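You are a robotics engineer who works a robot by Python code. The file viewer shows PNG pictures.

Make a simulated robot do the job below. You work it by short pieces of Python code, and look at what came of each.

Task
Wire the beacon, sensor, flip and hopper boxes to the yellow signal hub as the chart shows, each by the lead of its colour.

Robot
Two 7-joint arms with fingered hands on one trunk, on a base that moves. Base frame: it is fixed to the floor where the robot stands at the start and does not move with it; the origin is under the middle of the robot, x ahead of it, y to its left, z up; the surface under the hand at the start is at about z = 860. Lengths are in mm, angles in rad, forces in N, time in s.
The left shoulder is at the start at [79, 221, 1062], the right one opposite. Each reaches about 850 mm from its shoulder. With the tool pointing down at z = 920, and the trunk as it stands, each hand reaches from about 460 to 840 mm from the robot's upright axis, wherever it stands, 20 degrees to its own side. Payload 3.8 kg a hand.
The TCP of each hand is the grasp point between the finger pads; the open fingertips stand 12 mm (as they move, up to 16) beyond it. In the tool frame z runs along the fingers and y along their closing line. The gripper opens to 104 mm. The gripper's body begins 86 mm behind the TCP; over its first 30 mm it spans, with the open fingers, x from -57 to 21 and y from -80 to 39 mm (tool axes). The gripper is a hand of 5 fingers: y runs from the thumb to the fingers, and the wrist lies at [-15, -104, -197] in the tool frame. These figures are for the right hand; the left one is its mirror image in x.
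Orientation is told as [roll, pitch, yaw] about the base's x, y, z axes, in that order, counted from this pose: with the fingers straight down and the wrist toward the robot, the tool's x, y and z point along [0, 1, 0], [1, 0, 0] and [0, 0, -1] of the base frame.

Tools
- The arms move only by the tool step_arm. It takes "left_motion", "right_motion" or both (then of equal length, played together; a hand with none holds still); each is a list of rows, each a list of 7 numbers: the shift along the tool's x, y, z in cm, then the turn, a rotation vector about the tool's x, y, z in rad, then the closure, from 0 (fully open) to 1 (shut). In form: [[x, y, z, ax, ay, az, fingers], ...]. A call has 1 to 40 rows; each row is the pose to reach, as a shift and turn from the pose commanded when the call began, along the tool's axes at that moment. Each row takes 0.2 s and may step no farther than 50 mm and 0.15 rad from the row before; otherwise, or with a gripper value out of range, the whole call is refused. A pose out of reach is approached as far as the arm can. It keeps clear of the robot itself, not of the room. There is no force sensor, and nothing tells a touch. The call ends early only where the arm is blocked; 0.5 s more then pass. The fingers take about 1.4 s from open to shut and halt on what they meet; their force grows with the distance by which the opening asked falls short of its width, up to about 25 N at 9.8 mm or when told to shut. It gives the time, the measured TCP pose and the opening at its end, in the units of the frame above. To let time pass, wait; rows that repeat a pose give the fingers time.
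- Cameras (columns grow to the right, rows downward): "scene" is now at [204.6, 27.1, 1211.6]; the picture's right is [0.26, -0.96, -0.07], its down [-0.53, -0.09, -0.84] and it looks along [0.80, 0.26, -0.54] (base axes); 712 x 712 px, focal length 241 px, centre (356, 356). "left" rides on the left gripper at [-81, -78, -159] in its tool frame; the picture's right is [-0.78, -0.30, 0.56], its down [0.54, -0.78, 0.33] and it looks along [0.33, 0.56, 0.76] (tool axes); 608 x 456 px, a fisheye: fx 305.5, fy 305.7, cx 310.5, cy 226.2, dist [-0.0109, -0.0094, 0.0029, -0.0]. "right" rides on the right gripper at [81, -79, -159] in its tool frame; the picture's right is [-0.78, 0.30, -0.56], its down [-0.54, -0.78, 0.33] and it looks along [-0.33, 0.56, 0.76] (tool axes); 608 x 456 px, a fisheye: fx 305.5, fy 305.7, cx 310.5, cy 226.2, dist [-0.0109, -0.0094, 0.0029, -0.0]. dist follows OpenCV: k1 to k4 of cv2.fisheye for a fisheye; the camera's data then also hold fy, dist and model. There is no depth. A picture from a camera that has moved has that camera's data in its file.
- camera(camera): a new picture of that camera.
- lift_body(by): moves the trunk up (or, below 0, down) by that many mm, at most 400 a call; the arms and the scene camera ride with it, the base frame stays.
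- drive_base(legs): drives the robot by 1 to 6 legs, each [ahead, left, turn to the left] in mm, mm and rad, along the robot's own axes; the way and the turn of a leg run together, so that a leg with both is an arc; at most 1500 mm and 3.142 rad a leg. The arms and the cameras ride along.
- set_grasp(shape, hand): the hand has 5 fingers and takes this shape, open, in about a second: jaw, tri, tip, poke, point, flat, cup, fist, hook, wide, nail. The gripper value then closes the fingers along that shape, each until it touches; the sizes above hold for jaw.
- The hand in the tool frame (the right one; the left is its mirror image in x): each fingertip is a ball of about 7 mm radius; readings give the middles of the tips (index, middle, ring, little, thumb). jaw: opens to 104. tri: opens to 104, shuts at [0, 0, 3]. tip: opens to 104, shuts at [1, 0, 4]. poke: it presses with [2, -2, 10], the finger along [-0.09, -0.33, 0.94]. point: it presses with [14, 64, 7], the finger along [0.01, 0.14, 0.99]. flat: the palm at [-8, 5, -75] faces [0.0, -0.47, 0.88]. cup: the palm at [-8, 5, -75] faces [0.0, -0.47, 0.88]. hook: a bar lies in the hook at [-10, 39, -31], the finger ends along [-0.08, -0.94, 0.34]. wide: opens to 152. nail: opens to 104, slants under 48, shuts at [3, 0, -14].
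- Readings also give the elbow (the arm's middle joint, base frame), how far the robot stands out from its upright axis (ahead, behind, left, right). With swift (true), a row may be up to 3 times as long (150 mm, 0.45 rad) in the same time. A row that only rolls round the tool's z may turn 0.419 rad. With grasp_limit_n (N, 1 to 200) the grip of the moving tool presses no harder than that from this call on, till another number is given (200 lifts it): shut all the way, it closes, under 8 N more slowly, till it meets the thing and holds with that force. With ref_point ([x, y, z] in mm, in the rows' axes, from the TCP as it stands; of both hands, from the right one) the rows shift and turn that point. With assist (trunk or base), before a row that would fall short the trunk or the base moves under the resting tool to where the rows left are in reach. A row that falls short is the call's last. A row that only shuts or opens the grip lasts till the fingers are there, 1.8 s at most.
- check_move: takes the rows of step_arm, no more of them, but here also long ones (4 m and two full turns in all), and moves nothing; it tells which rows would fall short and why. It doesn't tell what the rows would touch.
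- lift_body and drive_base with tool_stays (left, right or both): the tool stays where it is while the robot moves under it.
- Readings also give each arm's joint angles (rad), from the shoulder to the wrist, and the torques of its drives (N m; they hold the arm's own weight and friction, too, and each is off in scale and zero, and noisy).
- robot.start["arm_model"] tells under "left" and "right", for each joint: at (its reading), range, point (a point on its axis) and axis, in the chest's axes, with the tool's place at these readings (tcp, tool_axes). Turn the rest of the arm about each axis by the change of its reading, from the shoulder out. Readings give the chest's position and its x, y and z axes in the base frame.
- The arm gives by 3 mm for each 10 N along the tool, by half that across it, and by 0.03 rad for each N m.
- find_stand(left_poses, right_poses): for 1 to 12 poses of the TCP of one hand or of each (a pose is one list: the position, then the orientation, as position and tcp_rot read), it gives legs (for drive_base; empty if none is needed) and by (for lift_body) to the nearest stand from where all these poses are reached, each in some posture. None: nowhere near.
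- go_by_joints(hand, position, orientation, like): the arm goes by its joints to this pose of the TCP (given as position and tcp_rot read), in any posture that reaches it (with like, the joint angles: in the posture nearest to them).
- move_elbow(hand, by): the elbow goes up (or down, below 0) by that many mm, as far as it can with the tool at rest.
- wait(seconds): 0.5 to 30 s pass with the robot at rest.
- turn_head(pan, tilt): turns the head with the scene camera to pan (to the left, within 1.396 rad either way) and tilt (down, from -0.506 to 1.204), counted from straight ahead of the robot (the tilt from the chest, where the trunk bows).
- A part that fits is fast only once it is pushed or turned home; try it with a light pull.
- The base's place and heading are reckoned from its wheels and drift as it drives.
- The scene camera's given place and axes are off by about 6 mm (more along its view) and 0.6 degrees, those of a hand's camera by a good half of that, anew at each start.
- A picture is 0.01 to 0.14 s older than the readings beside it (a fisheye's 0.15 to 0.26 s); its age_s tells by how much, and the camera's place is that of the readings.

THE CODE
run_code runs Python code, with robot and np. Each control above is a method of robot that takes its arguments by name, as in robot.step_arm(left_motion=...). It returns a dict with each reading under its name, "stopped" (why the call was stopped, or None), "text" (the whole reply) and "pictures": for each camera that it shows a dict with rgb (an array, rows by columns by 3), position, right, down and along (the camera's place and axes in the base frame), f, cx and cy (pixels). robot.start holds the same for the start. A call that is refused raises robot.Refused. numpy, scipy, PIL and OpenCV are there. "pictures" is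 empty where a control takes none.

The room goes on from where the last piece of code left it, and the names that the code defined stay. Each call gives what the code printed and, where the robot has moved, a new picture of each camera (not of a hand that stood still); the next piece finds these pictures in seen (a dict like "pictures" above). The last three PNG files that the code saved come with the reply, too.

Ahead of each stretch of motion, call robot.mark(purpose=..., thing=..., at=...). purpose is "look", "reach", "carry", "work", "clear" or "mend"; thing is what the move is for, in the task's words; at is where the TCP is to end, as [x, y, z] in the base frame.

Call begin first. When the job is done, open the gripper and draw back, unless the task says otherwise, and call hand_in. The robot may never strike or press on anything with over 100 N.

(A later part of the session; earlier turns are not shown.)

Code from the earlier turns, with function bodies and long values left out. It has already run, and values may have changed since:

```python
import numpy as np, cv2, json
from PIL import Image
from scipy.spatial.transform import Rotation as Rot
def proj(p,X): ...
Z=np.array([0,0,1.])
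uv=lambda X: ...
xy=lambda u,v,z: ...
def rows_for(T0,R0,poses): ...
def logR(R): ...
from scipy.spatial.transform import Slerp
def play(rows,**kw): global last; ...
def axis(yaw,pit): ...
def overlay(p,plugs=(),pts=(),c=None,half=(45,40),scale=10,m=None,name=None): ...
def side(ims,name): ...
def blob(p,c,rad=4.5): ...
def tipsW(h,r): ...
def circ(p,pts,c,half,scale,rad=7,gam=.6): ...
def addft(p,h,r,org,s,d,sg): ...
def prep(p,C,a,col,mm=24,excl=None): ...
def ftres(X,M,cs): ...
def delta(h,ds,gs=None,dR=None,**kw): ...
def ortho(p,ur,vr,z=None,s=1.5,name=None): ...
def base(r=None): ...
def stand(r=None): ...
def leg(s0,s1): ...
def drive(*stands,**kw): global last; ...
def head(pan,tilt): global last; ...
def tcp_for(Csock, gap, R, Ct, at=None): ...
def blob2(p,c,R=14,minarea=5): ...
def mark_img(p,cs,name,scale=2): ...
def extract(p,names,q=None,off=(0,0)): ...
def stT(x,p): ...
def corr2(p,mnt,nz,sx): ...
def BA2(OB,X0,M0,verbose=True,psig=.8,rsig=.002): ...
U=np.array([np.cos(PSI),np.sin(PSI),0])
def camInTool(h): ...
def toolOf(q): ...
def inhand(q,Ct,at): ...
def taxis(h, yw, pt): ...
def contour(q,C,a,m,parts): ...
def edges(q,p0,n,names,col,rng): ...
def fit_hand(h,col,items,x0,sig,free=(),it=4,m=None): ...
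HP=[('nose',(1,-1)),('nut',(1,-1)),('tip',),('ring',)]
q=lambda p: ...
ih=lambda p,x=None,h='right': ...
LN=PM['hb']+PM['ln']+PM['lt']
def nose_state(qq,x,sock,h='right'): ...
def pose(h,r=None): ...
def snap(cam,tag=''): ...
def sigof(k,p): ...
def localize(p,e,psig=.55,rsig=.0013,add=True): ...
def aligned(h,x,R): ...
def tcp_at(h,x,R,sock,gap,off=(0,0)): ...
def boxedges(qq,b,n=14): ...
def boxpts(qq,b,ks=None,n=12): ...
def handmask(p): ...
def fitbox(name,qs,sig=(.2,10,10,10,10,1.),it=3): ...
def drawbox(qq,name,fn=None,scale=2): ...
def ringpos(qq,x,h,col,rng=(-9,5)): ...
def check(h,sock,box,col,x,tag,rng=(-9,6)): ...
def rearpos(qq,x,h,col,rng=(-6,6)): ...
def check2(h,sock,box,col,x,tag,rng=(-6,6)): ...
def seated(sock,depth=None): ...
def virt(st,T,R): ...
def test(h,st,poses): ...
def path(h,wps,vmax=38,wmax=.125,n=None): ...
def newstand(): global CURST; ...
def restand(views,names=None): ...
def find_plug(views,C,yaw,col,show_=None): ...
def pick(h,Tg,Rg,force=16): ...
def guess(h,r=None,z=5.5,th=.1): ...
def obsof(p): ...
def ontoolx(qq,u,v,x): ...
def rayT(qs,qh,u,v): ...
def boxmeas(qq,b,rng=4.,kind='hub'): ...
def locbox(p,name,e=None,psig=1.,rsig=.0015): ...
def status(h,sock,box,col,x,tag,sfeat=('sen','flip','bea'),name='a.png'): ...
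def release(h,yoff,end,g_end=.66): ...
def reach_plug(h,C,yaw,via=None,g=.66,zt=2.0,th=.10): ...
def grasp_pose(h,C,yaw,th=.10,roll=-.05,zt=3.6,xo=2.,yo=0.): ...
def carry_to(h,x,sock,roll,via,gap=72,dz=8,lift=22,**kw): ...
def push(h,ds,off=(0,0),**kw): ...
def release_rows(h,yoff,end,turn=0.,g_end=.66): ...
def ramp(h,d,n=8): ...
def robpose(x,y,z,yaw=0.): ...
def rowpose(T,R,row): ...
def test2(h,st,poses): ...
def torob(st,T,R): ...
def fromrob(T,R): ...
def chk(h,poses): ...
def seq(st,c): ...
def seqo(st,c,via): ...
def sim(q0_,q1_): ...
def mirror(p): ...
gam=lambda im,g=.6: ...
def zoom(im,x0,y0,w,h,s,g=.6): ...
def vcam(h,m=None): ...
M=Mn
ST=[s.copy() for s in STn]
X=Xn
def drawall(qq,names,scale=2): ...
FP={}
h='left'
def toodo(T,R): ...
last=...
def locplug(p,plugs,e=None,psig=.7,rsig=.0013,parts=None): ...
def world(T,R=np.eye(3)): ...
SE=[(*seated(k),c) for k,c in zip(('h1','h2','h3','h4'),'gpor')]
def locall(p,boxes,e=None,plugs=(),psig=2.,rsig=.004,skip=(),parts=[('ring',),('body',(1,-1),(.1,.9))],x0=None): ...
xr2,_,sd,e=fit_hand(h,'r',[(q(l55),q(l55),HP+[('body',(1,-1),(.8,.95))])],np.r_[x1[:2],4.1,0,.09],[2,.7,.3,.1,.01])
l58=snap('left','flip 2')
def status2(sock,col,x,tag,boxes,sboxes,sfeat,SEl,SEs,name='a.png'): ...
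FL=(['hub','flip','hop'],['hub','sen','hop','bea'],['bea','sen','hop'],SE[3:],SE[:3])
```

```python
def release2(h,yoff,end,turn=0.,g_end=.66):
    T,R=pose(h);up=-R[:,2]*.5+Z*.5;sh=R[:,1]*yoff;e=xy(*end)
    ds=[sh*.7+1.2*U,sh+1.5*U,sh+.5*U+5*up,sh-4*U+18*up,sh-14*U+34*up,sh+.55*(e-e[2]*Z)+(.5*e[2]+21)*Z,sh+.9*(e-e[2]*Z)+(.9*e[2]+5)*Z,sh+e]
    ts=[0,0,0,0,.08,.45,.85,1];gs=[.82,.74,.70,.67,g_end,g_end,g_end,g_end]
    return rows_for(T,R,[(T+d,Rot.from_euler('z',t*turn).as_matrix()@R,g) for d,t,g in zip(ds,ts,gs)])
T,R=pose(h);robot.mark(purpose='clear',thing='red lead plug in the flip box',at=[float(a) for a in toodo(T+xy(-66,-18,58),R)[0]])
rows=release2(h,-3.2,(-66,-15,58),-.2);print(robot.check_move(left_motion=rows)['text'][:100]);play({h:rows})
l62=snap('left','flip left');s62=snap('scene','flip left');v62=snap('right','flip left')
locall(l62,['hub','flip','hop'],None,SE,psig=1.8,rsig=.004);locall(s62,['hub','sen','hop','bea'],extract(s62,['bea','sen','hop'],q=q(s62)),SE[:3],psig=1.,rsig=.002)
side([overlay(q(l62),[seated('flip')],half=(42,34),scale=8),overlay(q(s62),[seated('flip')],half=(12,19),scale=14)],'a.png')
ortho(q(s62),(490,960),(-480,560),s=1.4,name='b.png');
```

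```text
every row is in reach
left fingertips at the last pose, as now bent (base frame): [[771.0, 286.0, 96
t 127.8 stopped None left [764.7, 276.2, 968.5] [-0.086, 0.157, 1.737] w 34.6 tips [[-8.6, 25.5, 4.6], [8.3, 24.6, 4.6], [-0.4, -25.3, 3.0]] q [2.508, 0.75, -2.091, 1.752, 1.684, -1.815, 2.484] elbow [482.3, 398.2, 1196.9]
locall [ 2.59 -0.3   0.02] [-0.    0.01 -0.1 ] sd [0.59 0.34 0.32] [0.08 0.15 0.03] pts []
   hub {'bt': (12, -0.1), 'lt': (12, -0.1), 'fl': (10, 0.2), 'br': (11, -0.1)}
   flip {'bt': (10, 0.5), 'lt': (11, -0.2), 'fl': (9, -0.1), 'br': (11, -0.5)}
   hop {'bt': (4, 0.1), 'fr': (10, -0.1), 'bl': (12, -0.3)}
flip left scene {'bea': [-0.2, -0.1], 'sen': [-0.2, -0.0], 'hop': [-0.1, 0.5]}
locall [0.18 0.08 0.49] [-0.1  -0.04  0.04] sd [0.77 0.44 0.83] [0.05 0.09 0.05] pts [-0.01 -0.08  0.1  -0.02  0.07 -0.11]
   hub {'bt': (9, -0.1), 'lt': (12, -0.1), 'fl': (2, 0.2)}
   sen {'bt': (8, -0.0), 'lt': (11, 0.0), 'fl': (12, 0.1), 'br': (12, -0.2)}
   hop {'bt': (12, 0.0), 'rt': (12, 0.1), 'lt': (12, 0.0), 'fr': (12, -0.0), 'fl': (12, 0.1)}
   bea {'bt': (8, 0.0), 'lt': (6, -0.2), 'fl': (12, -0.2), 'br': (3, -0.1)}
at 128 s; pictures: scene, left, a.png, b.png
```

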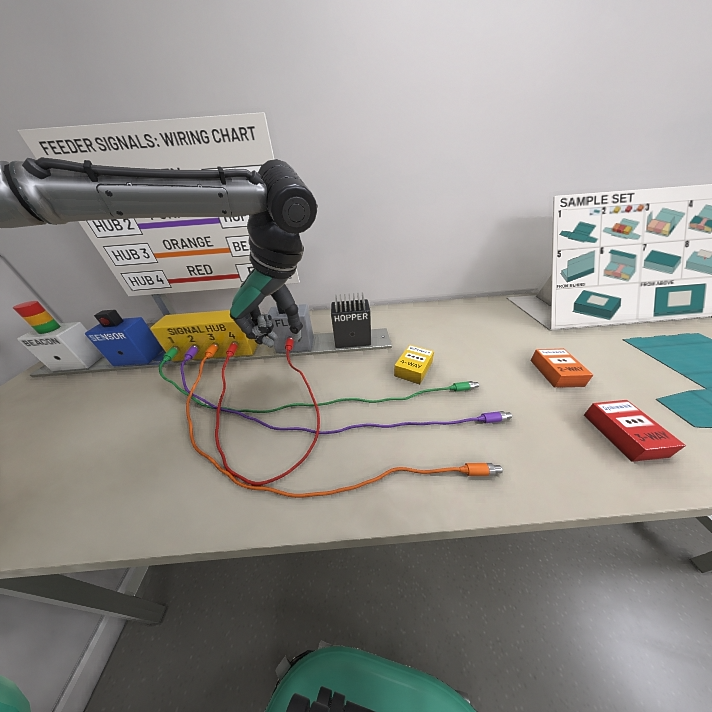

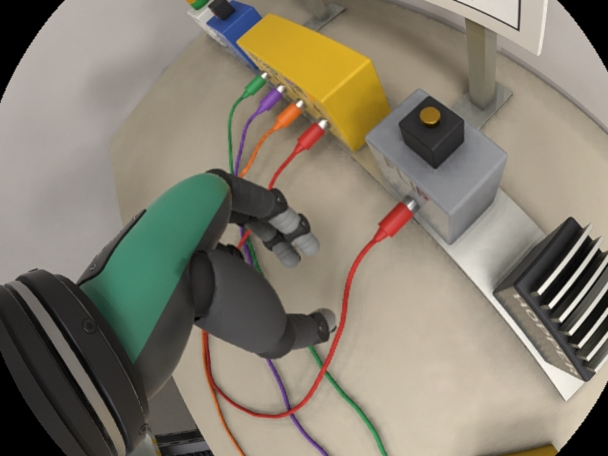

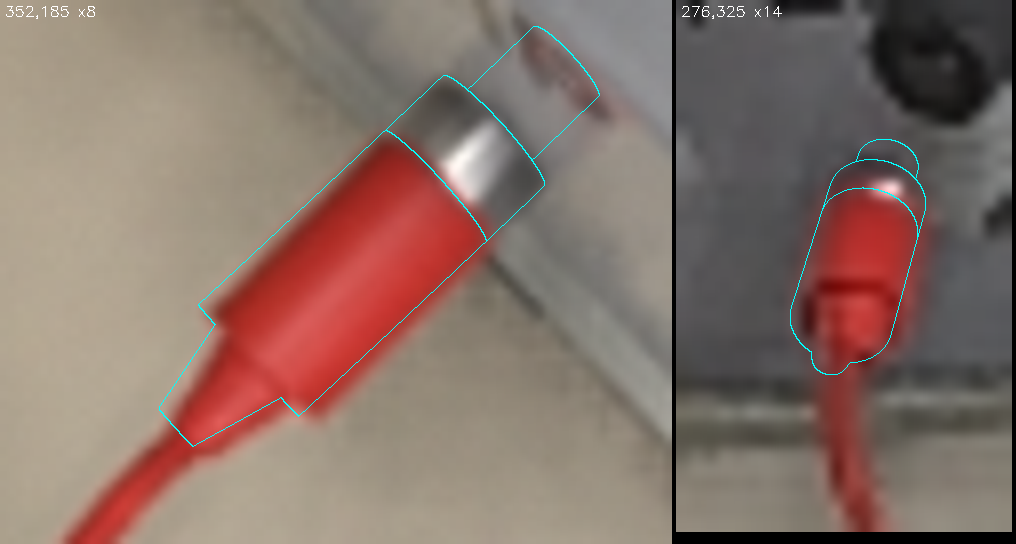

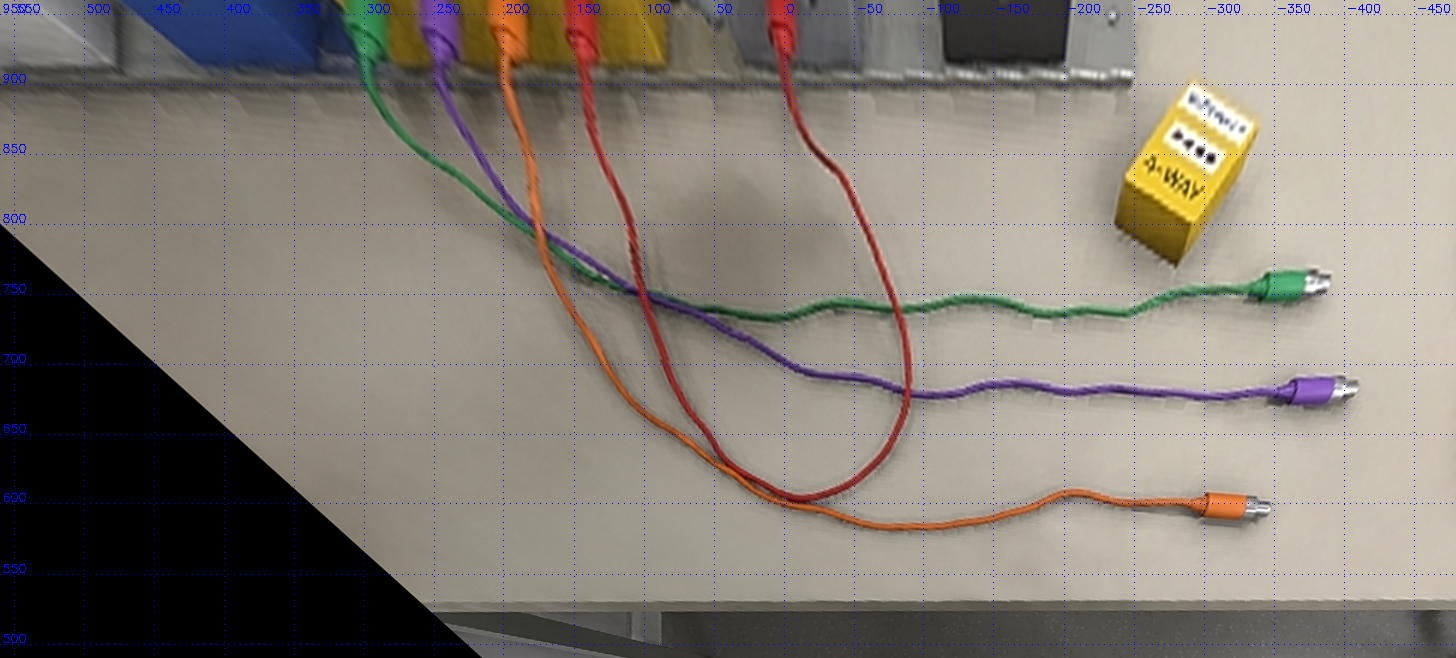

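```python
for vw in([s62],[v62]): find_plug(vw,*FP['o'],'o')
C,yw=find_plug([s62],*FP['o'],'o');Tg,Rg=grasp_pose(h,C,yw,zt=3.,yo=-.5)
robot.mark(purpose='reach',thing='orange lead, free plug',at=[float(a) for a in toodo(Tg,Rg)[0]])
T,R=pose(h);sl=Slerp([0,1],Rot.from_matrix([R,Rg]))
r=reach_plug(h,C,yw,[(xy(715,-180,975),sl(.48).as_matrix())],g=.66,zt=3.)
if r:
    l63=snap('left','oR low');s63=snap('scene','oR low');print(uv(pose(h)[0]),uv(Tg+[0,0,26]))
    side([overlay(q(l63),[(C,axis(yw,0))],half=(45,36),scale=7),overlay(q(s63),[(C,axis(yw,0))],half=(45,36),scale=7)],'a.png')
```

```text
plug [ 595.66 -309.72  869.22] yaw-table -1.65 err 0.069
plug [ 595.03 -308.58  869.22] yaw-table -1.651 err 0.082
plug [ 595.66 -309.72  869.22] yaw-table -1.65 err 0.069
t 131.1 stopped None left [669.9, -62.3, 896.2] [-0.094, -0.055, 0.308] w 34.6 tips [[-8.6, 25.5, 4.6], [8.3, 24.6, 4.6], [-0.4, -25.3, 3.0]] q [2.428, 0.119, -1.868, 2.124, 1.349, -1.41, 2.25] elbow [560.2, 232.2, 1221.8]
[ 591.98 -309.86  897.42] [ 596.31 -307.77  898.22]
at 131 s; pictures: scene, left, a.png
```

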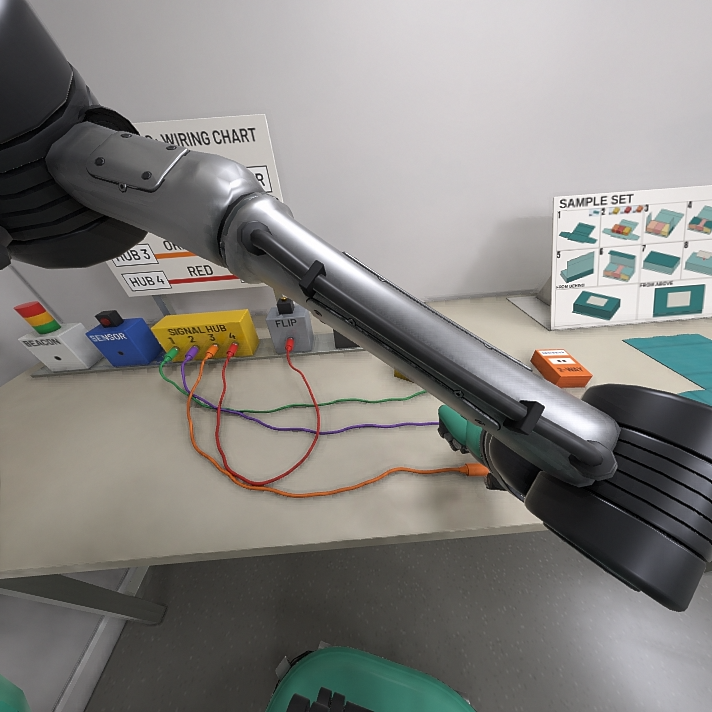

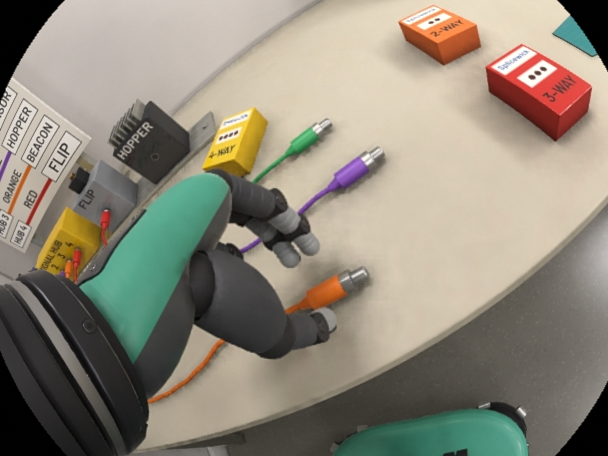

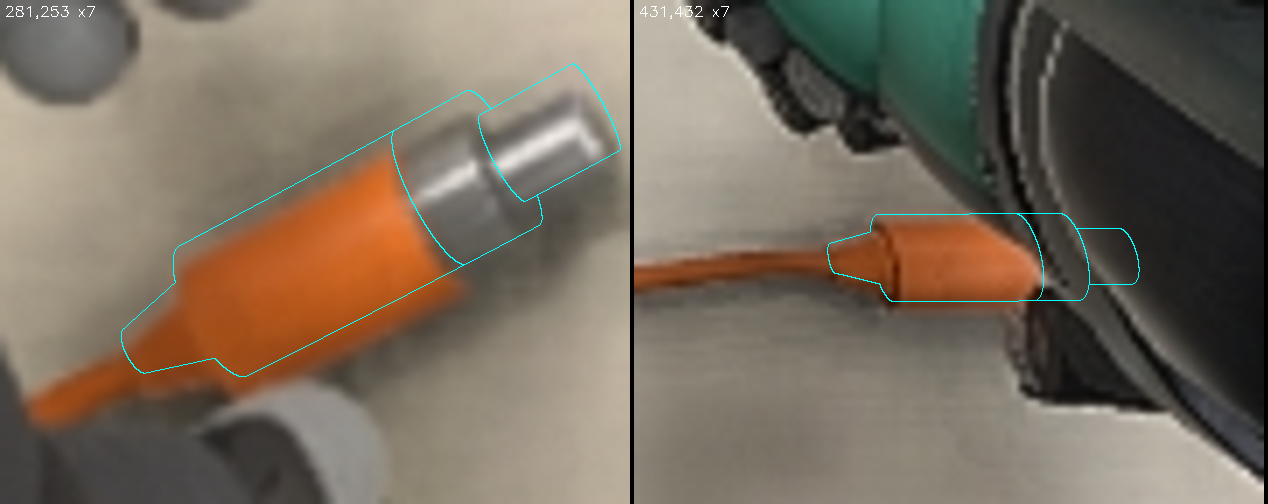

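```python
for c in 'gp': FP[c]=find_plug([s62],*FP[c],c)
locall(l63,['flip','hop'],None,[(C,axis(yw,0),'o')]+[(FP[c][0],axis(FP[c][1],0),c) for c in 'gp'],psig=1.8,rsig=.002,parts=[('tip',),('ring',),('body',(1,-1),(.3,.95))])
C2,yw2=find_plug([l63],C,yw,'o','a.png');print(uv(pose(h)[0]))
```

```text
plug [ 748.98 -351.02  869.22] yaw-table -1.531 err 0.094
plug [ 675.96 -370.24  869.22] yaw-table -1.548 err 0.091
locall [ 1.36 -3.42 -0.83] [ 0.69 -0.26  0.39] sd [0.54 0.34 0.74] [0.1  0.11 0.05] pts []
   flip {'bt': (9, 0.1), 'lt': (9, -0.2), 'fl': (9, -0.2), 'br': (12, -0.2)}
   hop {'bt': (3, 0.7), 'lt': (4, 0.6), 'fl': (12, 0.1), 'br': (12, -0.0)}
plug [ 595.44 -309.83  869.22] yaw-table -1.652 err 0.108
[ 593.63 -310.76  897.74]
at 131 s; pictures: a.png
```

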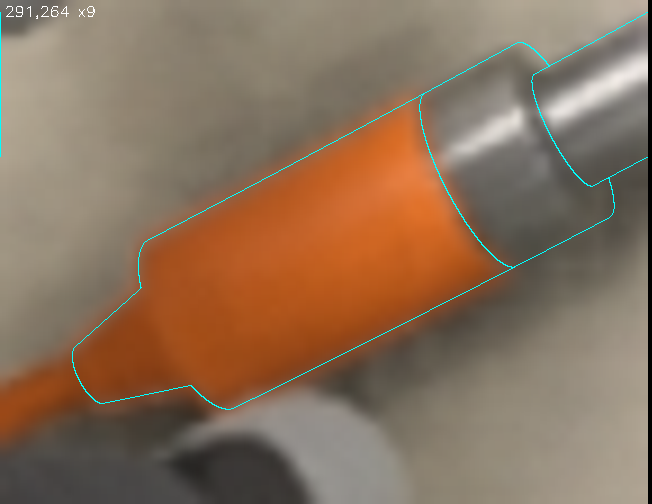

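```python
l64=snap('left','oR low b');print(l64['position'],l63['position'],l64['along'],l63['along'])
locall(l64,['flip','hop'],None,[(C,axis(yw,0),'o')]+[(FP[c][0],axis(FP[c][1],0),c) for c in 'gp'],psig=1.8,rsig=.002,parts=[('tip',),('ring',),('body',(1,-1),(.3,.95))])
print(uv(pose(h)[0]),'reading',uv(world(*pose(h,last))[0]),logR(pose(h)[1]@Rg.T)*57.3,logR(world(*pose(h,last))[1]@Rg.T)*57.3)
print(last['text'])
```

```text
[ 605.1 -152.2 1058.4] [ 605.1 -152.2 1058.4] [ 0.49  0.43 -0.76] [ 0.49  0.43 -0.76]
locall [ 1.38 -3.51 -0.84] [ 0.71 -0.27  0.4 ] sd [0.54 0.34 0.73] [0.1  0.11 0.05] pts []
   flip {'bt': (9, 0.1), 'lt': (8, 0.1), 'fl': (9, -0.2), 'br': (12, -0.2)}
   hop {'bt': (3, 0.7), 'lt': (4, 0.6), 'fl': (12, 0.1), 'br': (12, -0.1)}
[ 593.66 -310.78  897.76] reading [ 593.7 -310.   896.2] [ 1.19 -0.1   0.46] [ 0.41 -0.17 -0.06]
t: 131.1
left_position: [669.9, -62.3, 896.2]
left_tcp_rot: [-0.094, -0.055, 0.308]
left_width: 34.6
left_shape: tri
left_fingertips: [[-8.6, 25.5, 4.6], [8.3, 24.6, 4.6], [24.6, -7.3, -55.9], [37.3, -8.2, -61.8], [-0.4, -25.3, 3.0]]
left_joint angles: [2.428, 0.119, -1.868, 2.124, 1.349, -1.41, 2.25]
left_joint torques: [12.46, 2.56, 5.81, -1.72, -0.71, -0.39, 0.13]
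left_elbow: [560.2, 232.2, 1221.8]
right_position: [750.7, -385.6, 1190.2]
right_tcp_rot: [0.001, -0.003, 0.104]
right_width: 34.3
right_shape: tri
right_fingertips: [[9.3, 25.1, 3.9], [-8.0, 24.4, 4.1], [-24.4, -6.9, -55.3], [-35.9, -7.8, -61.8], [0.5, -25.8, 3.2]]
right_joint angles: [2.655, 1.33, -1.503, 1.646, -1.508, 1.817, -2.812]
right_joint torques: [7.41, -8.84, 5.68, -1.07, -0.31, -0.76, -0.01]
right_elbow: [460.9, -501.3, 1133.8]
left joints allow a turn about the tool's z of: [1.396, -1.571]
trunk travel left (down, up): [-148.0, 308.0]
robot x, y, heading: [261.4, -26.5, 0.112]
stands out: [510.0, 387.0, 325.0, 558.0]
chest position: [302.6, -22.9, 1070.4]
chest axes: [[0.9636, 0.1061, -0.2456], [-0.1094, 0.994, 0.0001], [0.2441, 0.0267, 0.9694]]
head pan, tilt: [0.248, 0.419]
at 131 s; pictures: none, as the robot has not moved
```

```python
locall(l64,['flip','hop'],None,[(C,axis(yw,0),'o')],psig=1.5,rsig=.001,parts=[('tip',),('ring',),('body',(1,-1),(.3,.95))])
C2,yw2=find_plug([l64],C,yw,'o');T,R=pose(h);print(uv(T),logR(R@Rg.T)*57.3)
Tg,Rg=grasp_pose(h,C2,yw2,zt=3.2,yo=-.5);print(uv(Tg))
pick(h,Tg,Rg)
l65=snap('left','oR shut');locall(l65,['flip','hop'],None,[(FP[c][0],axis(FP[c][1],0),c) for c in 'gp'],psig=1.5,rsig=.001,parts=[('tip',),('ring',),('body',(1,-1),(.3,.95))]);T,R=pose(h);print(uv(T),uv(Tg),logR(R@Rg.T))
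x0=guess(h,z=4.3);print(x0,R.T@(C2-T))
xo_,_,sd,e=fit_hand(h,'o',[(q(l65),q(l65),HP+[('body',(1,-1),(.8,.95))])],x0,[3,.7,1.5,.15,.05]);print(xo_,sd,e)
Cw,aw=ih(l65,xo_,h);print(uv(Cw),uv(aw))
side([overlay(q(l65),[ih(l65,xo_,h)],half=(50,40),scale=8)],'a.png')
```

```text
locall [-0.14 -2.12  5.64] [ 0.01 -0.03  0.31] sd [0.46 0.35 0.75] [0.06 0.06 0.05] pts []
   flip {'bt': (9, -0.1), 'lt': (9, 0.0), 'fl': (9, -0.5), 'br': (11, -0.1)}
   hop {'bt': (4, 1.1), 'lt': (7, -0.0), 'fl': (12, 0.0), 'br': (12, -0.3)}
plug [ 596.05 -309.11  869.22] yaw-table -1.644 err 0.122
[ 591.6  -311.43  903.13] [ 0.45 -0.13  0.37]
[ 596.7  -307.15  872.42]
t 133.8 stopped None left [671.3, -57.3, 871.9] [-0.108, -0.037, 0.309] w 5.8 tips [[-7.0, 4.5, 3.9], [9.0, 5.7, 3.5], [0.1, -18.4, 3.6]] q [2.393, 0.126, -1.92, 2.138, 1.293, -1.367, 2.285] elbow [566.4, 233.8, 1210.5]
locall [ 1.81 -1.82 -0.69] [ 0.45 -0.17 -0.01] sd [0.59 0.35 0.66] [0.1  0.06 0.05] pts []
   flip {'bt': (9, 0.7), 'lt': (6, 0.4), 'fl': (11, -0.3), 'br': (12, -0.1)}
   hop {'bt': (4, -0.5), 'lt': (10, -0.9), 'fl': (12, 0.0), 'br': (12, 0.0)}
[ 597.68 -307.93  872.88] [ 596.7  -307.15  872.42] [-0.    0.01 -0.01]
[-2.   -6.65  4.3   0.    0.1 ] [-0.94 -1.67  3.71]
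[-1.42 -8.    2.79  0.03  0.24] [0.52 0.72 1.54 0.01 0.02] 0.9236330592955662
[ 589.69 -308.99  869.93] [-0.04 -0.99 -0.14]
at 134 s; pictures: scene, left, a.png
```

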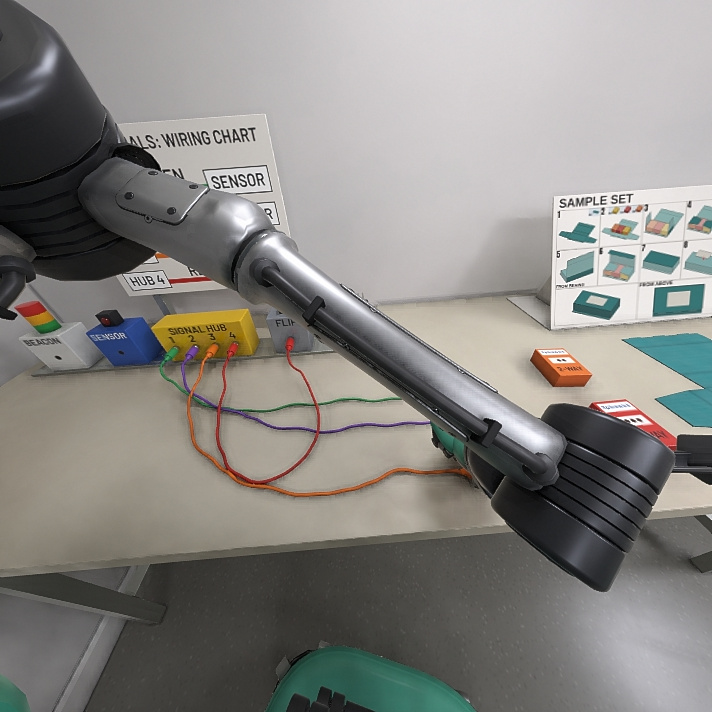

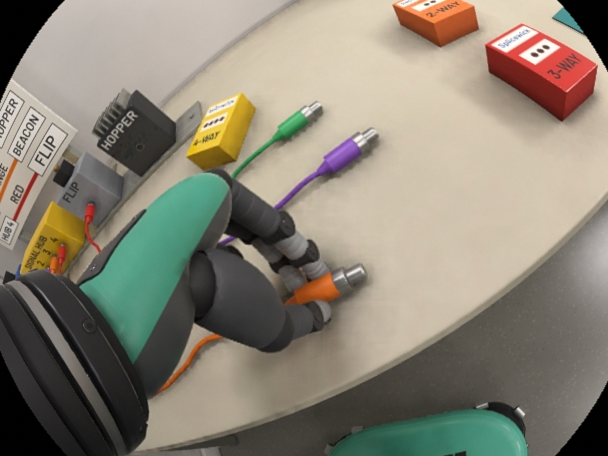

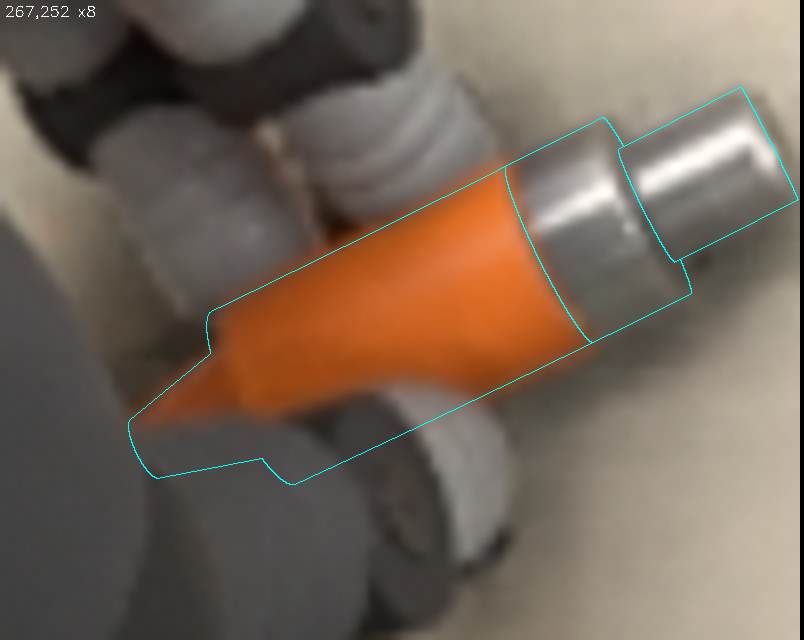

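```python
print(last['left_joint torques'],last['left_fingertips'])
res_=[]
for z0,p0_ in((4.3,.1),(1,.1),(1,.24),(-1,.24)):
    x0=guess(h,z=z0,th=p0_);xx,_,sd,e=fit_hand(h,'o',[(q(l65),q(l65),HP+[('body',(1,-1),(.75,.95)),('cone',(1,))])],x0,[3,2,3,.15,.15],it=6);print(xx,sd,e);res_.append(xx)
v65=snap('right','oR shut')
side([overlay(q(l65),[ih(l65,res_[2],h)],half=(50,40),scale=7),overlay(q(l65),c=proj(q(l65),ih(l65,res_[2],h)[0]),half=(50,40),scale=7)],'a.png')
Image.fromarray(cv2.resize(v65['rgb'][150:350,0:200],None,fx=5,fy=5,interpolation=cv2.INTER_CUBIC)).save('b.png')
```

```text
[8.95, 0.58, -0.33, -0.95, -0.12, -0.65, -0.07] [[-7.0, 4.5, 3.9], [9.0, 5.7, 3.5], [25.0, -6.8, -59.9], [36.4, -7.7, -65.9], [0.1, -18.4, 3.6]]
[-1.98 -8.85  0.98  0.05  0.26] [0.41 0.77 1.77 0.03 0.06] 0.6766119661295126
[-2.35 -5.65 -0.56  0.    0.28] [0.5  0.55 1.35 0.   0.  ] 1.1394948223488892
[ 2.65 -0.7  15.34 -0.07  0.14] [0.67 0.9  2.27 0.01 0.03] 1.3259982591628336
[-2.47 -5.76 -0.86  0.    0.28] [0.52 0.56 1.36 0.01 0.  ] 1.1358843966193672
at 134 s; pictures: a.png, b.png
```

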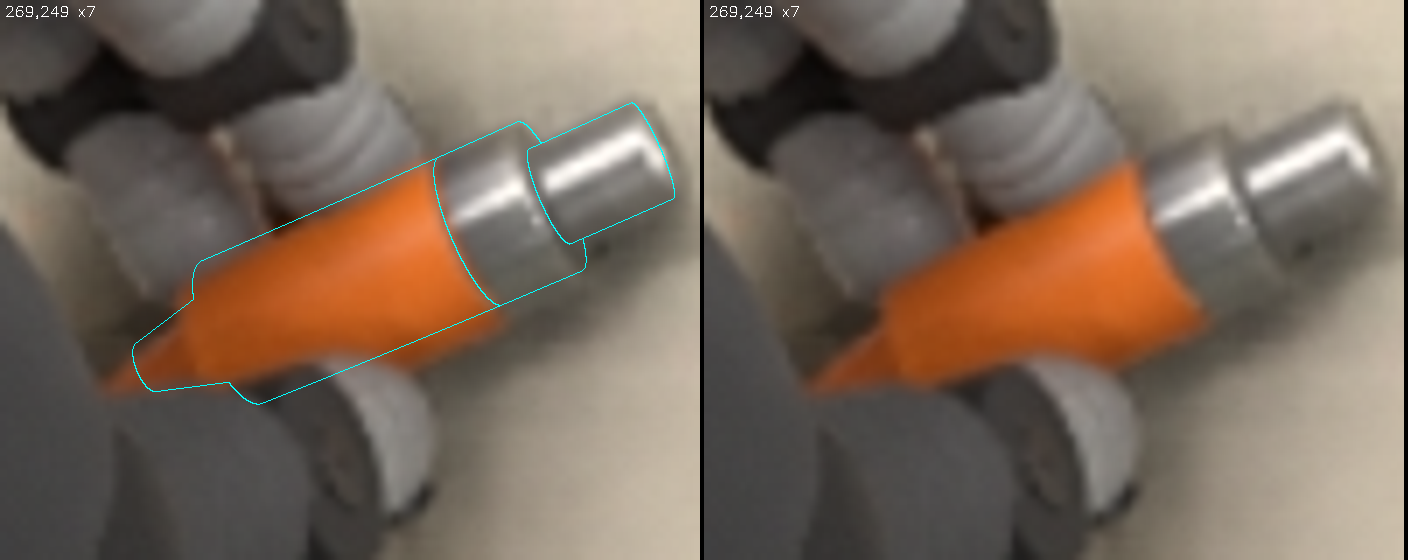

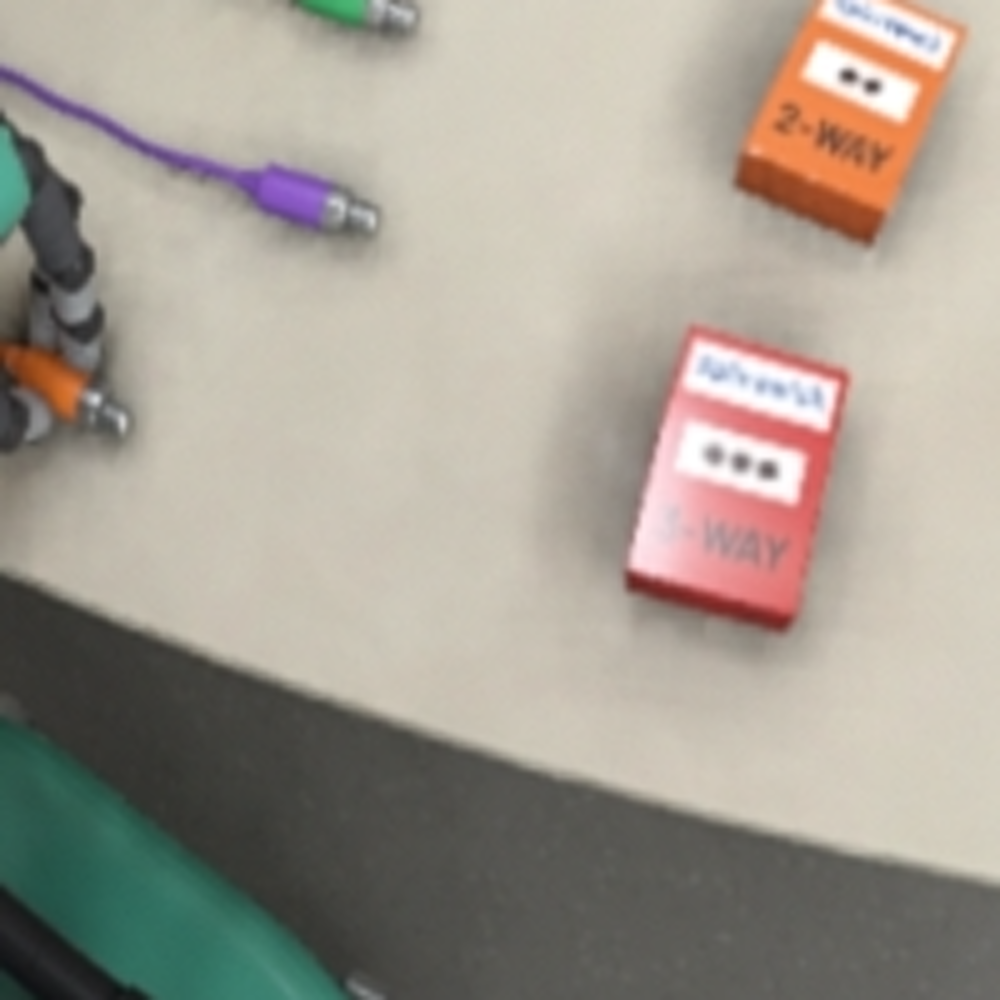

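```python
T,R=pose(h);robot.mark(purpose='mend',thing='orange lead, free plug: grip it squarely',at=[float(a) for a in toodo(T-6*R[:,1],R)[0]])
ey=R[:,1]*[1,1,0]
delta(h,[-1*ey+2*Z,-3.5*ey+5*Z,-5.5*ey+8*Z,-6*ey+9.5*Z,-6*ey+9.5*Z],[.84,.76,.71,.70,.70])
l66=snap('left','oR reopen');v66=snap('right','oR reopen')
locall(l66,['flip','hop'],None,[(FP[c][0],axis(FP[c][1],0),c) for c in 'gp'],psig=1.5,rsig=.003,parts=[('tip',),('ring',),('body',(1,-1),(.3,.95))]);T,R=pose(h);print(uv(T),'reading',uv(world(*pose(h,last))[0]),'raw',uv(toolOf(corr2(l66,M['left'],np.zeros(6),ST[5]))[0]),logR(R@Rg.T),last['left_joint torques'])
C3,yw3=find_plug([l66],C2-6*ey,yw2,'o','a.png');print(R.T@(C3-T))
```

```text
t 135.3 stopped None left [667.7, -56.6, 875.2] [-0.102, -0.046, 0.312] w 32.1 tips [[-8.0, 22.3, 4.7], [8.4, 22.3, 3.6], [0.2, -23.9, 3.0]] q [2.412, 0.113, -1.918, 2.15, 1.306, -1.374, 2.302] elbow [562.9, 232.6, 1218.5]
locall [ 1.24 -2.38  0.39] [ 0.57 -0.27  0.04] sd [1.07 0.48 1.05] [0.12 0.15 0.1 ] pts []
   flip {'bt': (9, 0.3), 'lt': (8, 0.3), 'fl': (9, -0.2), 'br': (12, -0.2)}
   hop {'bt': (4, -0.8), 'lt': (9, -1.5), 'fl': (12, 0.1), 'br': (12, -0.0)}
[ 594.03 -305.9   875.72] reading [ 593.83 -303.89  875.2 ] raw [ 592.09 -305.14  874.31] [ 0.01  0.   -0.  ] [12.43, 3.02, 5.62, -2.09, -0.59, -0.44, 0.05]
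plug [ 587.4  -307.83  869.22] yaw-table -1.645 err 0.11
[-1.86 -6.76  6.38]
at 135 s; pictures: scene, left, a.png
```

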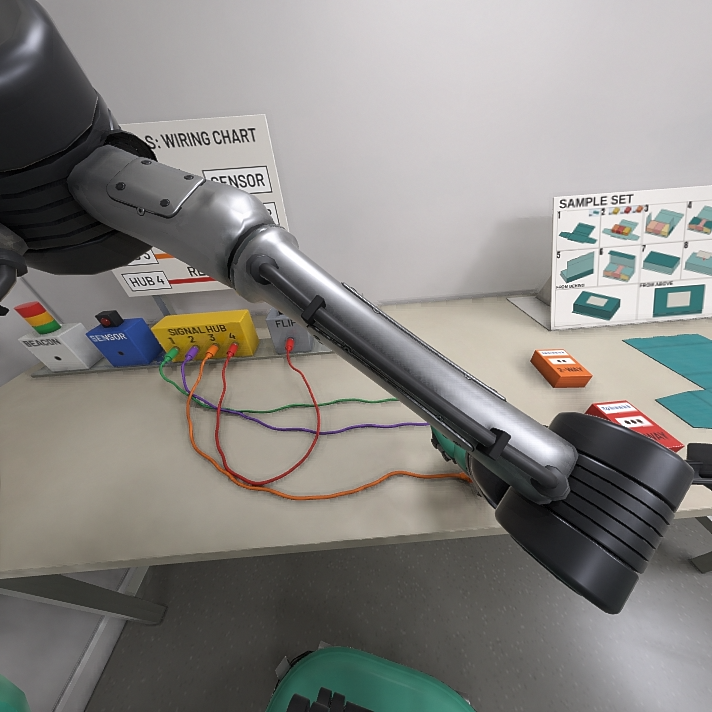

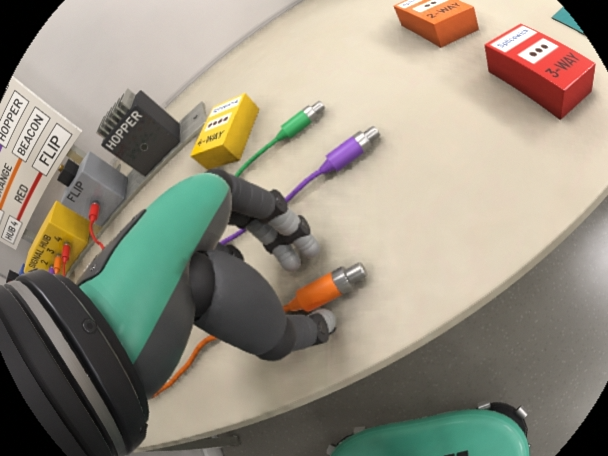

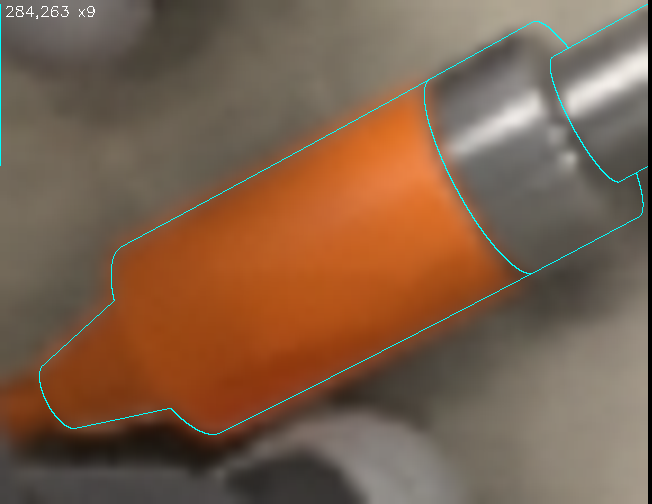

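```python
ey=R[:,1]*[1,1,0];d=-6.0*ey-2.1*Z
delta(h,[d*[.7,.7,.4],d,d,d],[.70,.72,1,1],grasp_limit_n=16)
l67=snap('left','oR shut2')
locall(l67,['flip','hop'],None,[(FP[c][0],axis(FP[c][1],0),c) for c in 'gp'],psig=1.5,rsig=.003,parts=[('tip',),('ring',),('body',(1,-1),(.3,.95))]);T,R=pose(h);print(uv(T),'reading',uv(world(*pose(h,last))[0]),'raw',uv(toolOf(corr2(l67,M['left'],np.zeros(6),ST[5]))[0]),last['left_joint torques'])
x0=guess(h,z=4.3);print(x0,R.T@(C3-T))
xo_,_,sd,e=fit_hand(h,'o',[(q(l67),q(l67),HP+[('body',(1,-1),(.8,.95))])],x0,[3,.7,1.5,.15,.05]);print(xo_,sd,e)
Cw,aw=ih(l67,xo_,h);print(uv(Cw),uv(aw))
side([overlay(q(l67),[ih(l67,xo_,h)],half=(50,40),scale=8)],'a.png')
```

```text
t 137.7 stopped None left [661.0, -59.0, 873.3] [-0.102, -0.046, 0.312] w 9.8 tips [[-8.7, 10.2, 4.2], [8.2, 11.6, 3.4], [-0.4, -14.3, 3.3]] q [2.409, 0.103, -1.913, 2.162, 1.304, -1.382, 2.321] elbow [564.3, 230.5, 1214.3]
locall [ 1.04 -1.88 -0.28] [ 0.49 -0.17 -0.03] sd [1.04 0.46 1.01] [0.12 0.14 0.1 ] pts []
   flip {'bt': (9, 0.4), 'lt': (9, 0.2), 'fl': (10, -0.2), 'br': (12, -0.1)}
   hop {'bt': (4, -0.7), 'lt': (11, -1.5), 'fl': (12, 0.0), 'br': (12, -0.0)}
[ 587.29 -305.01  874.11] reading [ 586.72 -303.57  873.3 ] raw [ 585.75 -304.42  873.62] [12.04, 2.29, 5.58, -2.13, -0.6, -0.41, 0.05]
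[-2.  -1.7  4.3  0.   0.1] [-2.33  0.1   5.14]
[-2.17 -2.53  2.81  0.03  0.19] [0.57 0.71 1.41 0.02 0.04] 1.3813281030499325
[ 584.71 -307.24  871.4 ] [-0.05 -0.99 -0.09]
at 138 s; pictures: scene, left, a.png
```

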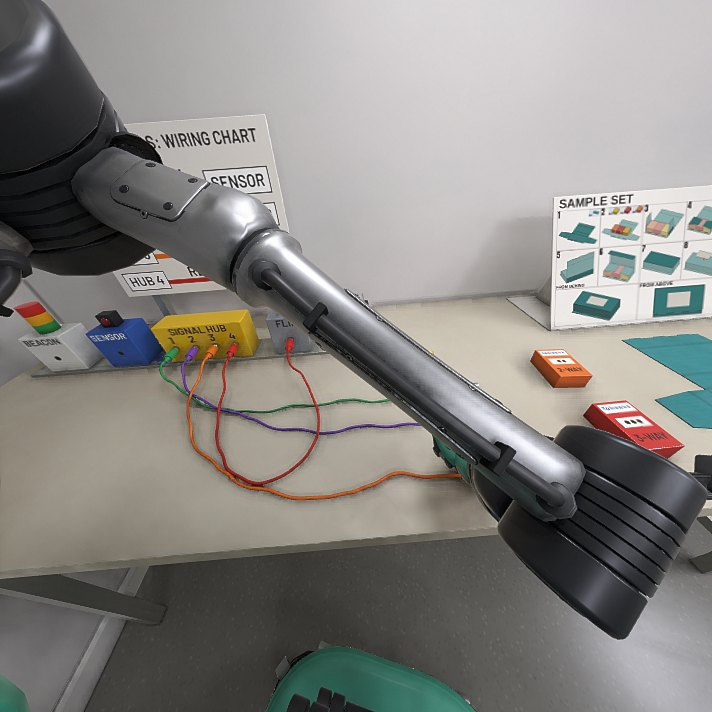

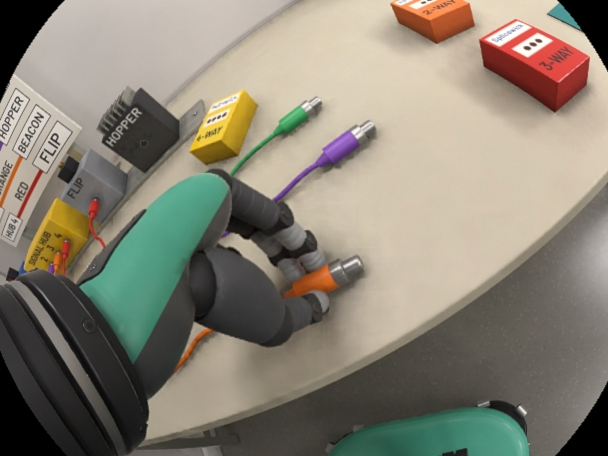

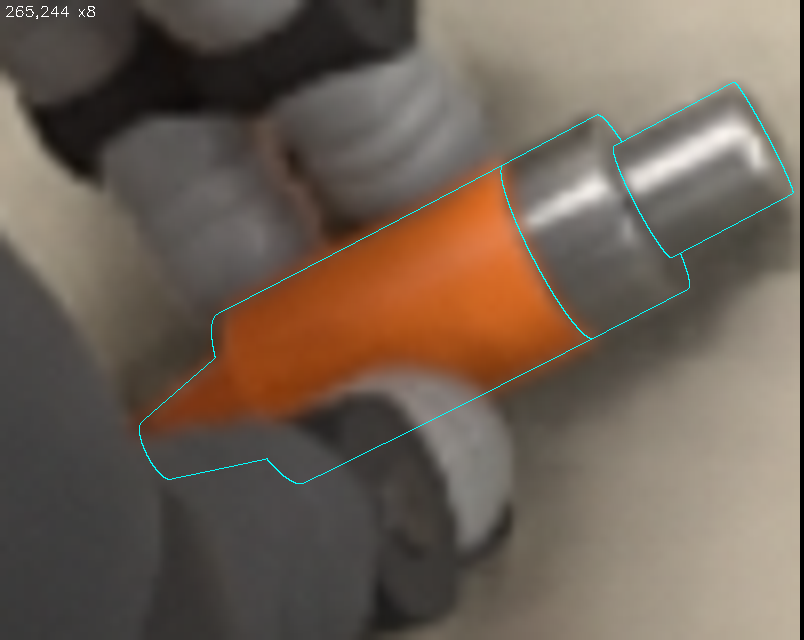

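```python
v67=snap('right','oR shut2');locall(v67,[],None,[(FP[c][0],axis(FP[c][1],0),c) for c in 'gp'],psig=1.5,rsig=.002,parts=[('tip',),('ring',),('body',(1,-1),(.1,.95))])
PP=HP+[('body',(1,-1),(.8,.95))]
cands=[]
for z0,pt in((4.8,.1),(3.5,.15),(2.8,.19)):
    xx,_,sd,e=fit_hand(h,'o',[(q(l67),q(l67),PP)],np.r_[-2,-1.7,z0,0,pt],[3,2,.05,.15,.003],it=6);print(xx,e,'nose',uv(ih(l67,xx,h)[0]+LN*ih(l67,xx,h)[1]));cands.append(xx)
Image.fromarray(np.vstack([np.hstack([overlay(q(l67),[ih(l67,xx,h)],half=(40,30),scale=6) for xx in cands]),np.hstack([overlay(q(v67),[ih(l67,xx,h)],half=(20,15),scale=12) for xx in cands])])).save('a.png')
```

```text
locall [ 0.13 -0.19 -0.15] [-0.01  0.   -0.01] sd [0.97 1.04 1.37] [0.1  0.1  0.11] pts []
[-2.37 -1.59  4.8  -0.02  0.1 ] 0.8961947190438326 nose [ 582.67 -339.36  869.27]
[-2.41 -2.19  3.5   0.01  0.15] 1.1027779321960685 nose [ 582.82 -339.24  869.  ]
[-2.2  -2.56  2.8   0.03  0.19] 1.3329289653933027 nose [ 583.21 -338.89  868.4 ]
at 138 s; pictures: a.png
```

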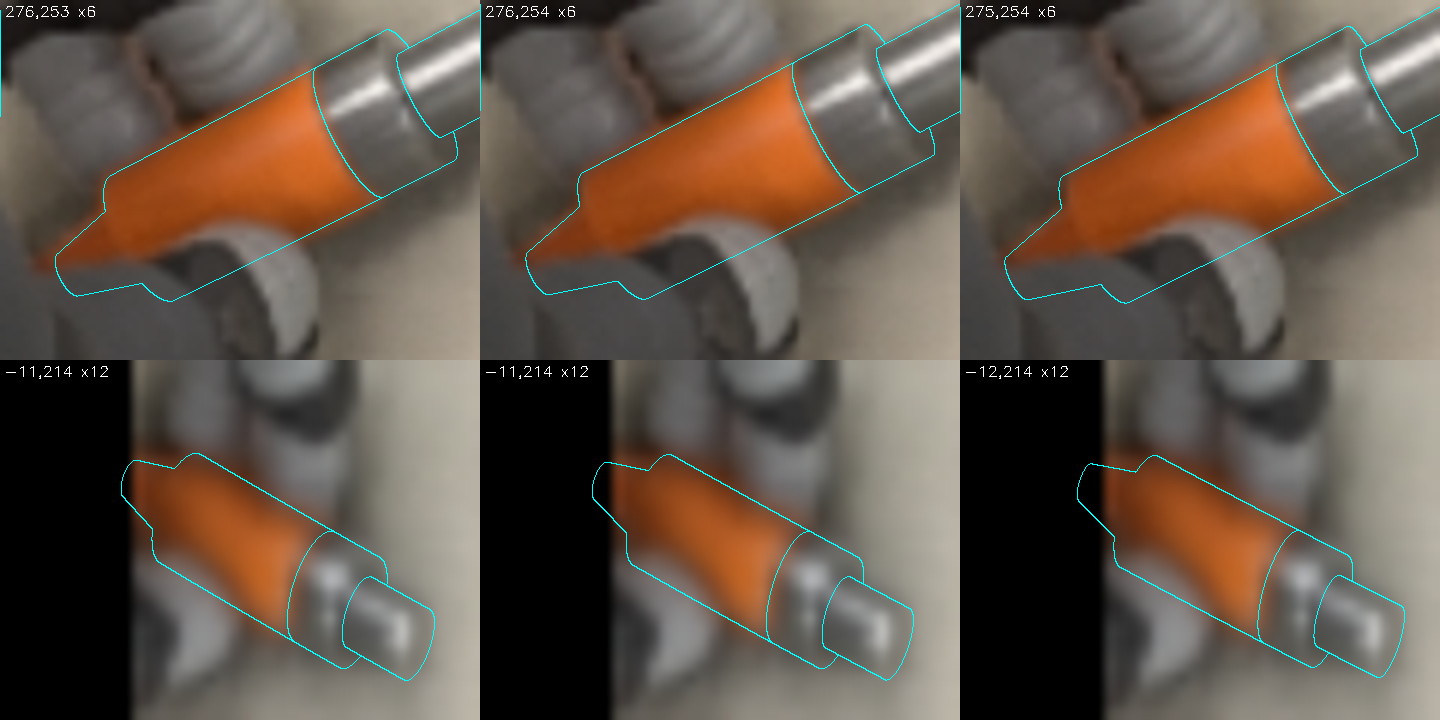

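```python
xo_=cands[0].copy();xo_[2]=4.6
robot.mark(purpose='carry',thing='orange lead, free plug, to the beacon box',at=[float(a) for a in toodo(X['bea']-33*U,np.eye(3))[0]])
r,Ri=carry_to(h,xo_,'bea',0.,[((635,-275,965),.08),((745,-100,1000),.3),((790,200,985),.7),((790,440,945),.95)])
if r:
    l68=snap('left','bea 72');s68=snap('scene','bea 72')
```

```text
t 143.6 stopped None left [545.2, 769.4, 909.7] [-0.096, 0.004, 1.979] w 10.1 tips [[-8.8, 10.5, 3.7], [8.2, 11.6, 3.4], [-1.0, -13.0, 2.4]] q [2.41, 1.712, -1.923, 1.36, 0.808, -1.63, 1.464] elbow [279.3, 494.2, 1040.2]
at 144 s; pictures: scene, left
```

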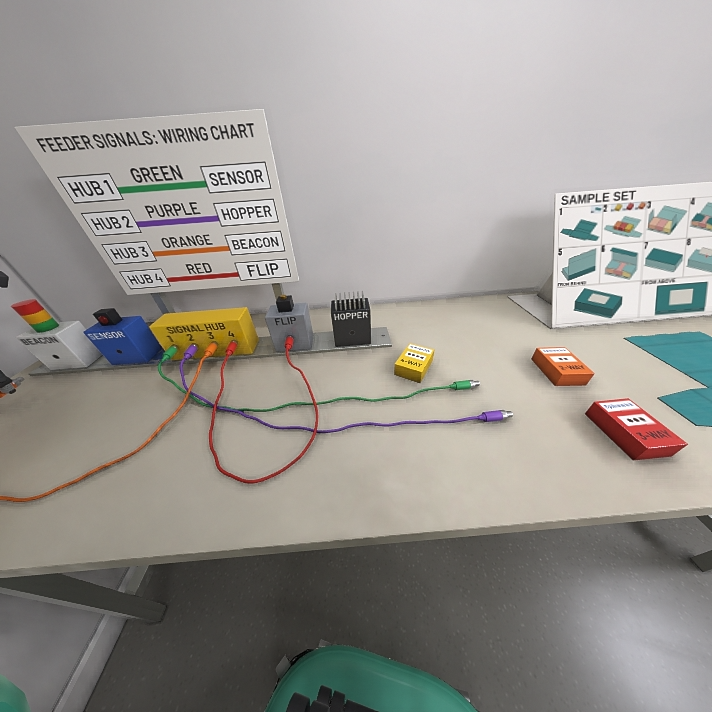

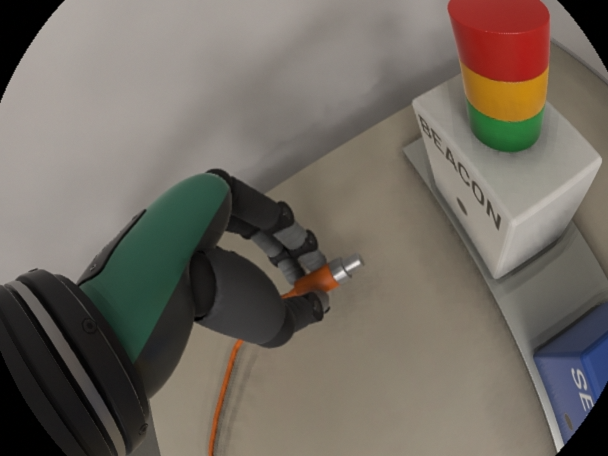

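```python
print('cmd',uv(tcp_at(h,xo_,Ri,'bea',72)+[0,0,8]),'reading',uv(world(*pose(h,last))[0]),'cam raw',uv(toolOf(q(l68))[0]))
e68=extract(l68,['bea','sen'],q=q(l68))
locall(l68,['bea','sen'],{'bea':e68['bea']},psig=2.5,rsig=.004)
locall(s68,['hub','sen','hop','bea'],extract(s68,['bea','sen','hop'],q=q(s68)),SE,psig=1.,rsig=.002)
T,R=pose(h);print(uv(T),logR(R@Ri.T))
x1,_,sd,e=fit_hand(h,'o',[(q(l68),q(l68),PP)],xo_,[2,.7,.5,.1,.015],it=6);print(x1,sd,e)
nose_state(q(l68),x1,'bea',h)
side([overlay(q(l68),[ih(l68,x1,h)],half=(50,40),scale=7),overlay(q(s68),[ih(l68,x1,h)],pts=[X['bea']],half=(28,28),scale=10)],'a.png')
Image.fromarray(drawall(q(l68),['bea','sen'],3)[0:1368,1000:]).save('b.png')
```

```text
cmd [793.86 504.96 918.18] reading [793.61 506.89 909.7 ] cam raw [793.31 508.65 908.64]
bea 72 left {'bea': [-5.8, 0.8], 'sen': [9.2, 2.7]}
locall [ 2.87 -1.27  1.09] [-0.15 -0.11  0.01] sd [0.67 0.6  0.38] [0.21 0.21 0.16] pts [0.02 0.28]
   bea {'bt': (7, 0.0), 'lt': (8, 0.1), 'fl': (10, -0.1), 'br': (12, -0.1)}
   sen {}
bea 72 scene {'bea': [-0.1, -0.1], 'sen': [-0.2, -0.1], 'hop': [0.0, 0.1]}
locall [0.18 0.11 0.51] [-0.09 -0.02  0.03] sd [0.75 0.43 0.81] [0.05 0.08 0.05] pts [-0.03 -0.07  0.09  0.   -0.06  0.23]
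   hub {'bt': (12, 0.0), 'lt': (11, -0.2), 'fl': (2, 0.2), 'br': (12, 0.0)}
   sen {'bt': (8, -0.1), 'lt': (11, 0.0), 'fl': (12, 0.1), 'br': (12, -0.2)}
   hop {'bt': (12, 0.0), 'rt': (12, 0.1), 'lt': (12, -0.0), 'fr': (12, 0.1), 'fl': (12, -0.0)}
   bea {'bt': (9, -0.1), 'lt': (4, -0.1), 'fl': (9, -0.2), 'br': (3, 0.0)}
[796.46 506.9  909.39] [-0.01 -0.    0.  ]
[-1.42 -1.73  4.55  0.1   0.23] [0.22 0.3  0.47 0.02 0.02] 1.6451364527828662
nose-socket (u,v,z) [-70.87   5.47  -5.18] axis [0.984, 0.117, -0.137]
at 144 s; pictures: a.png, b.png
```

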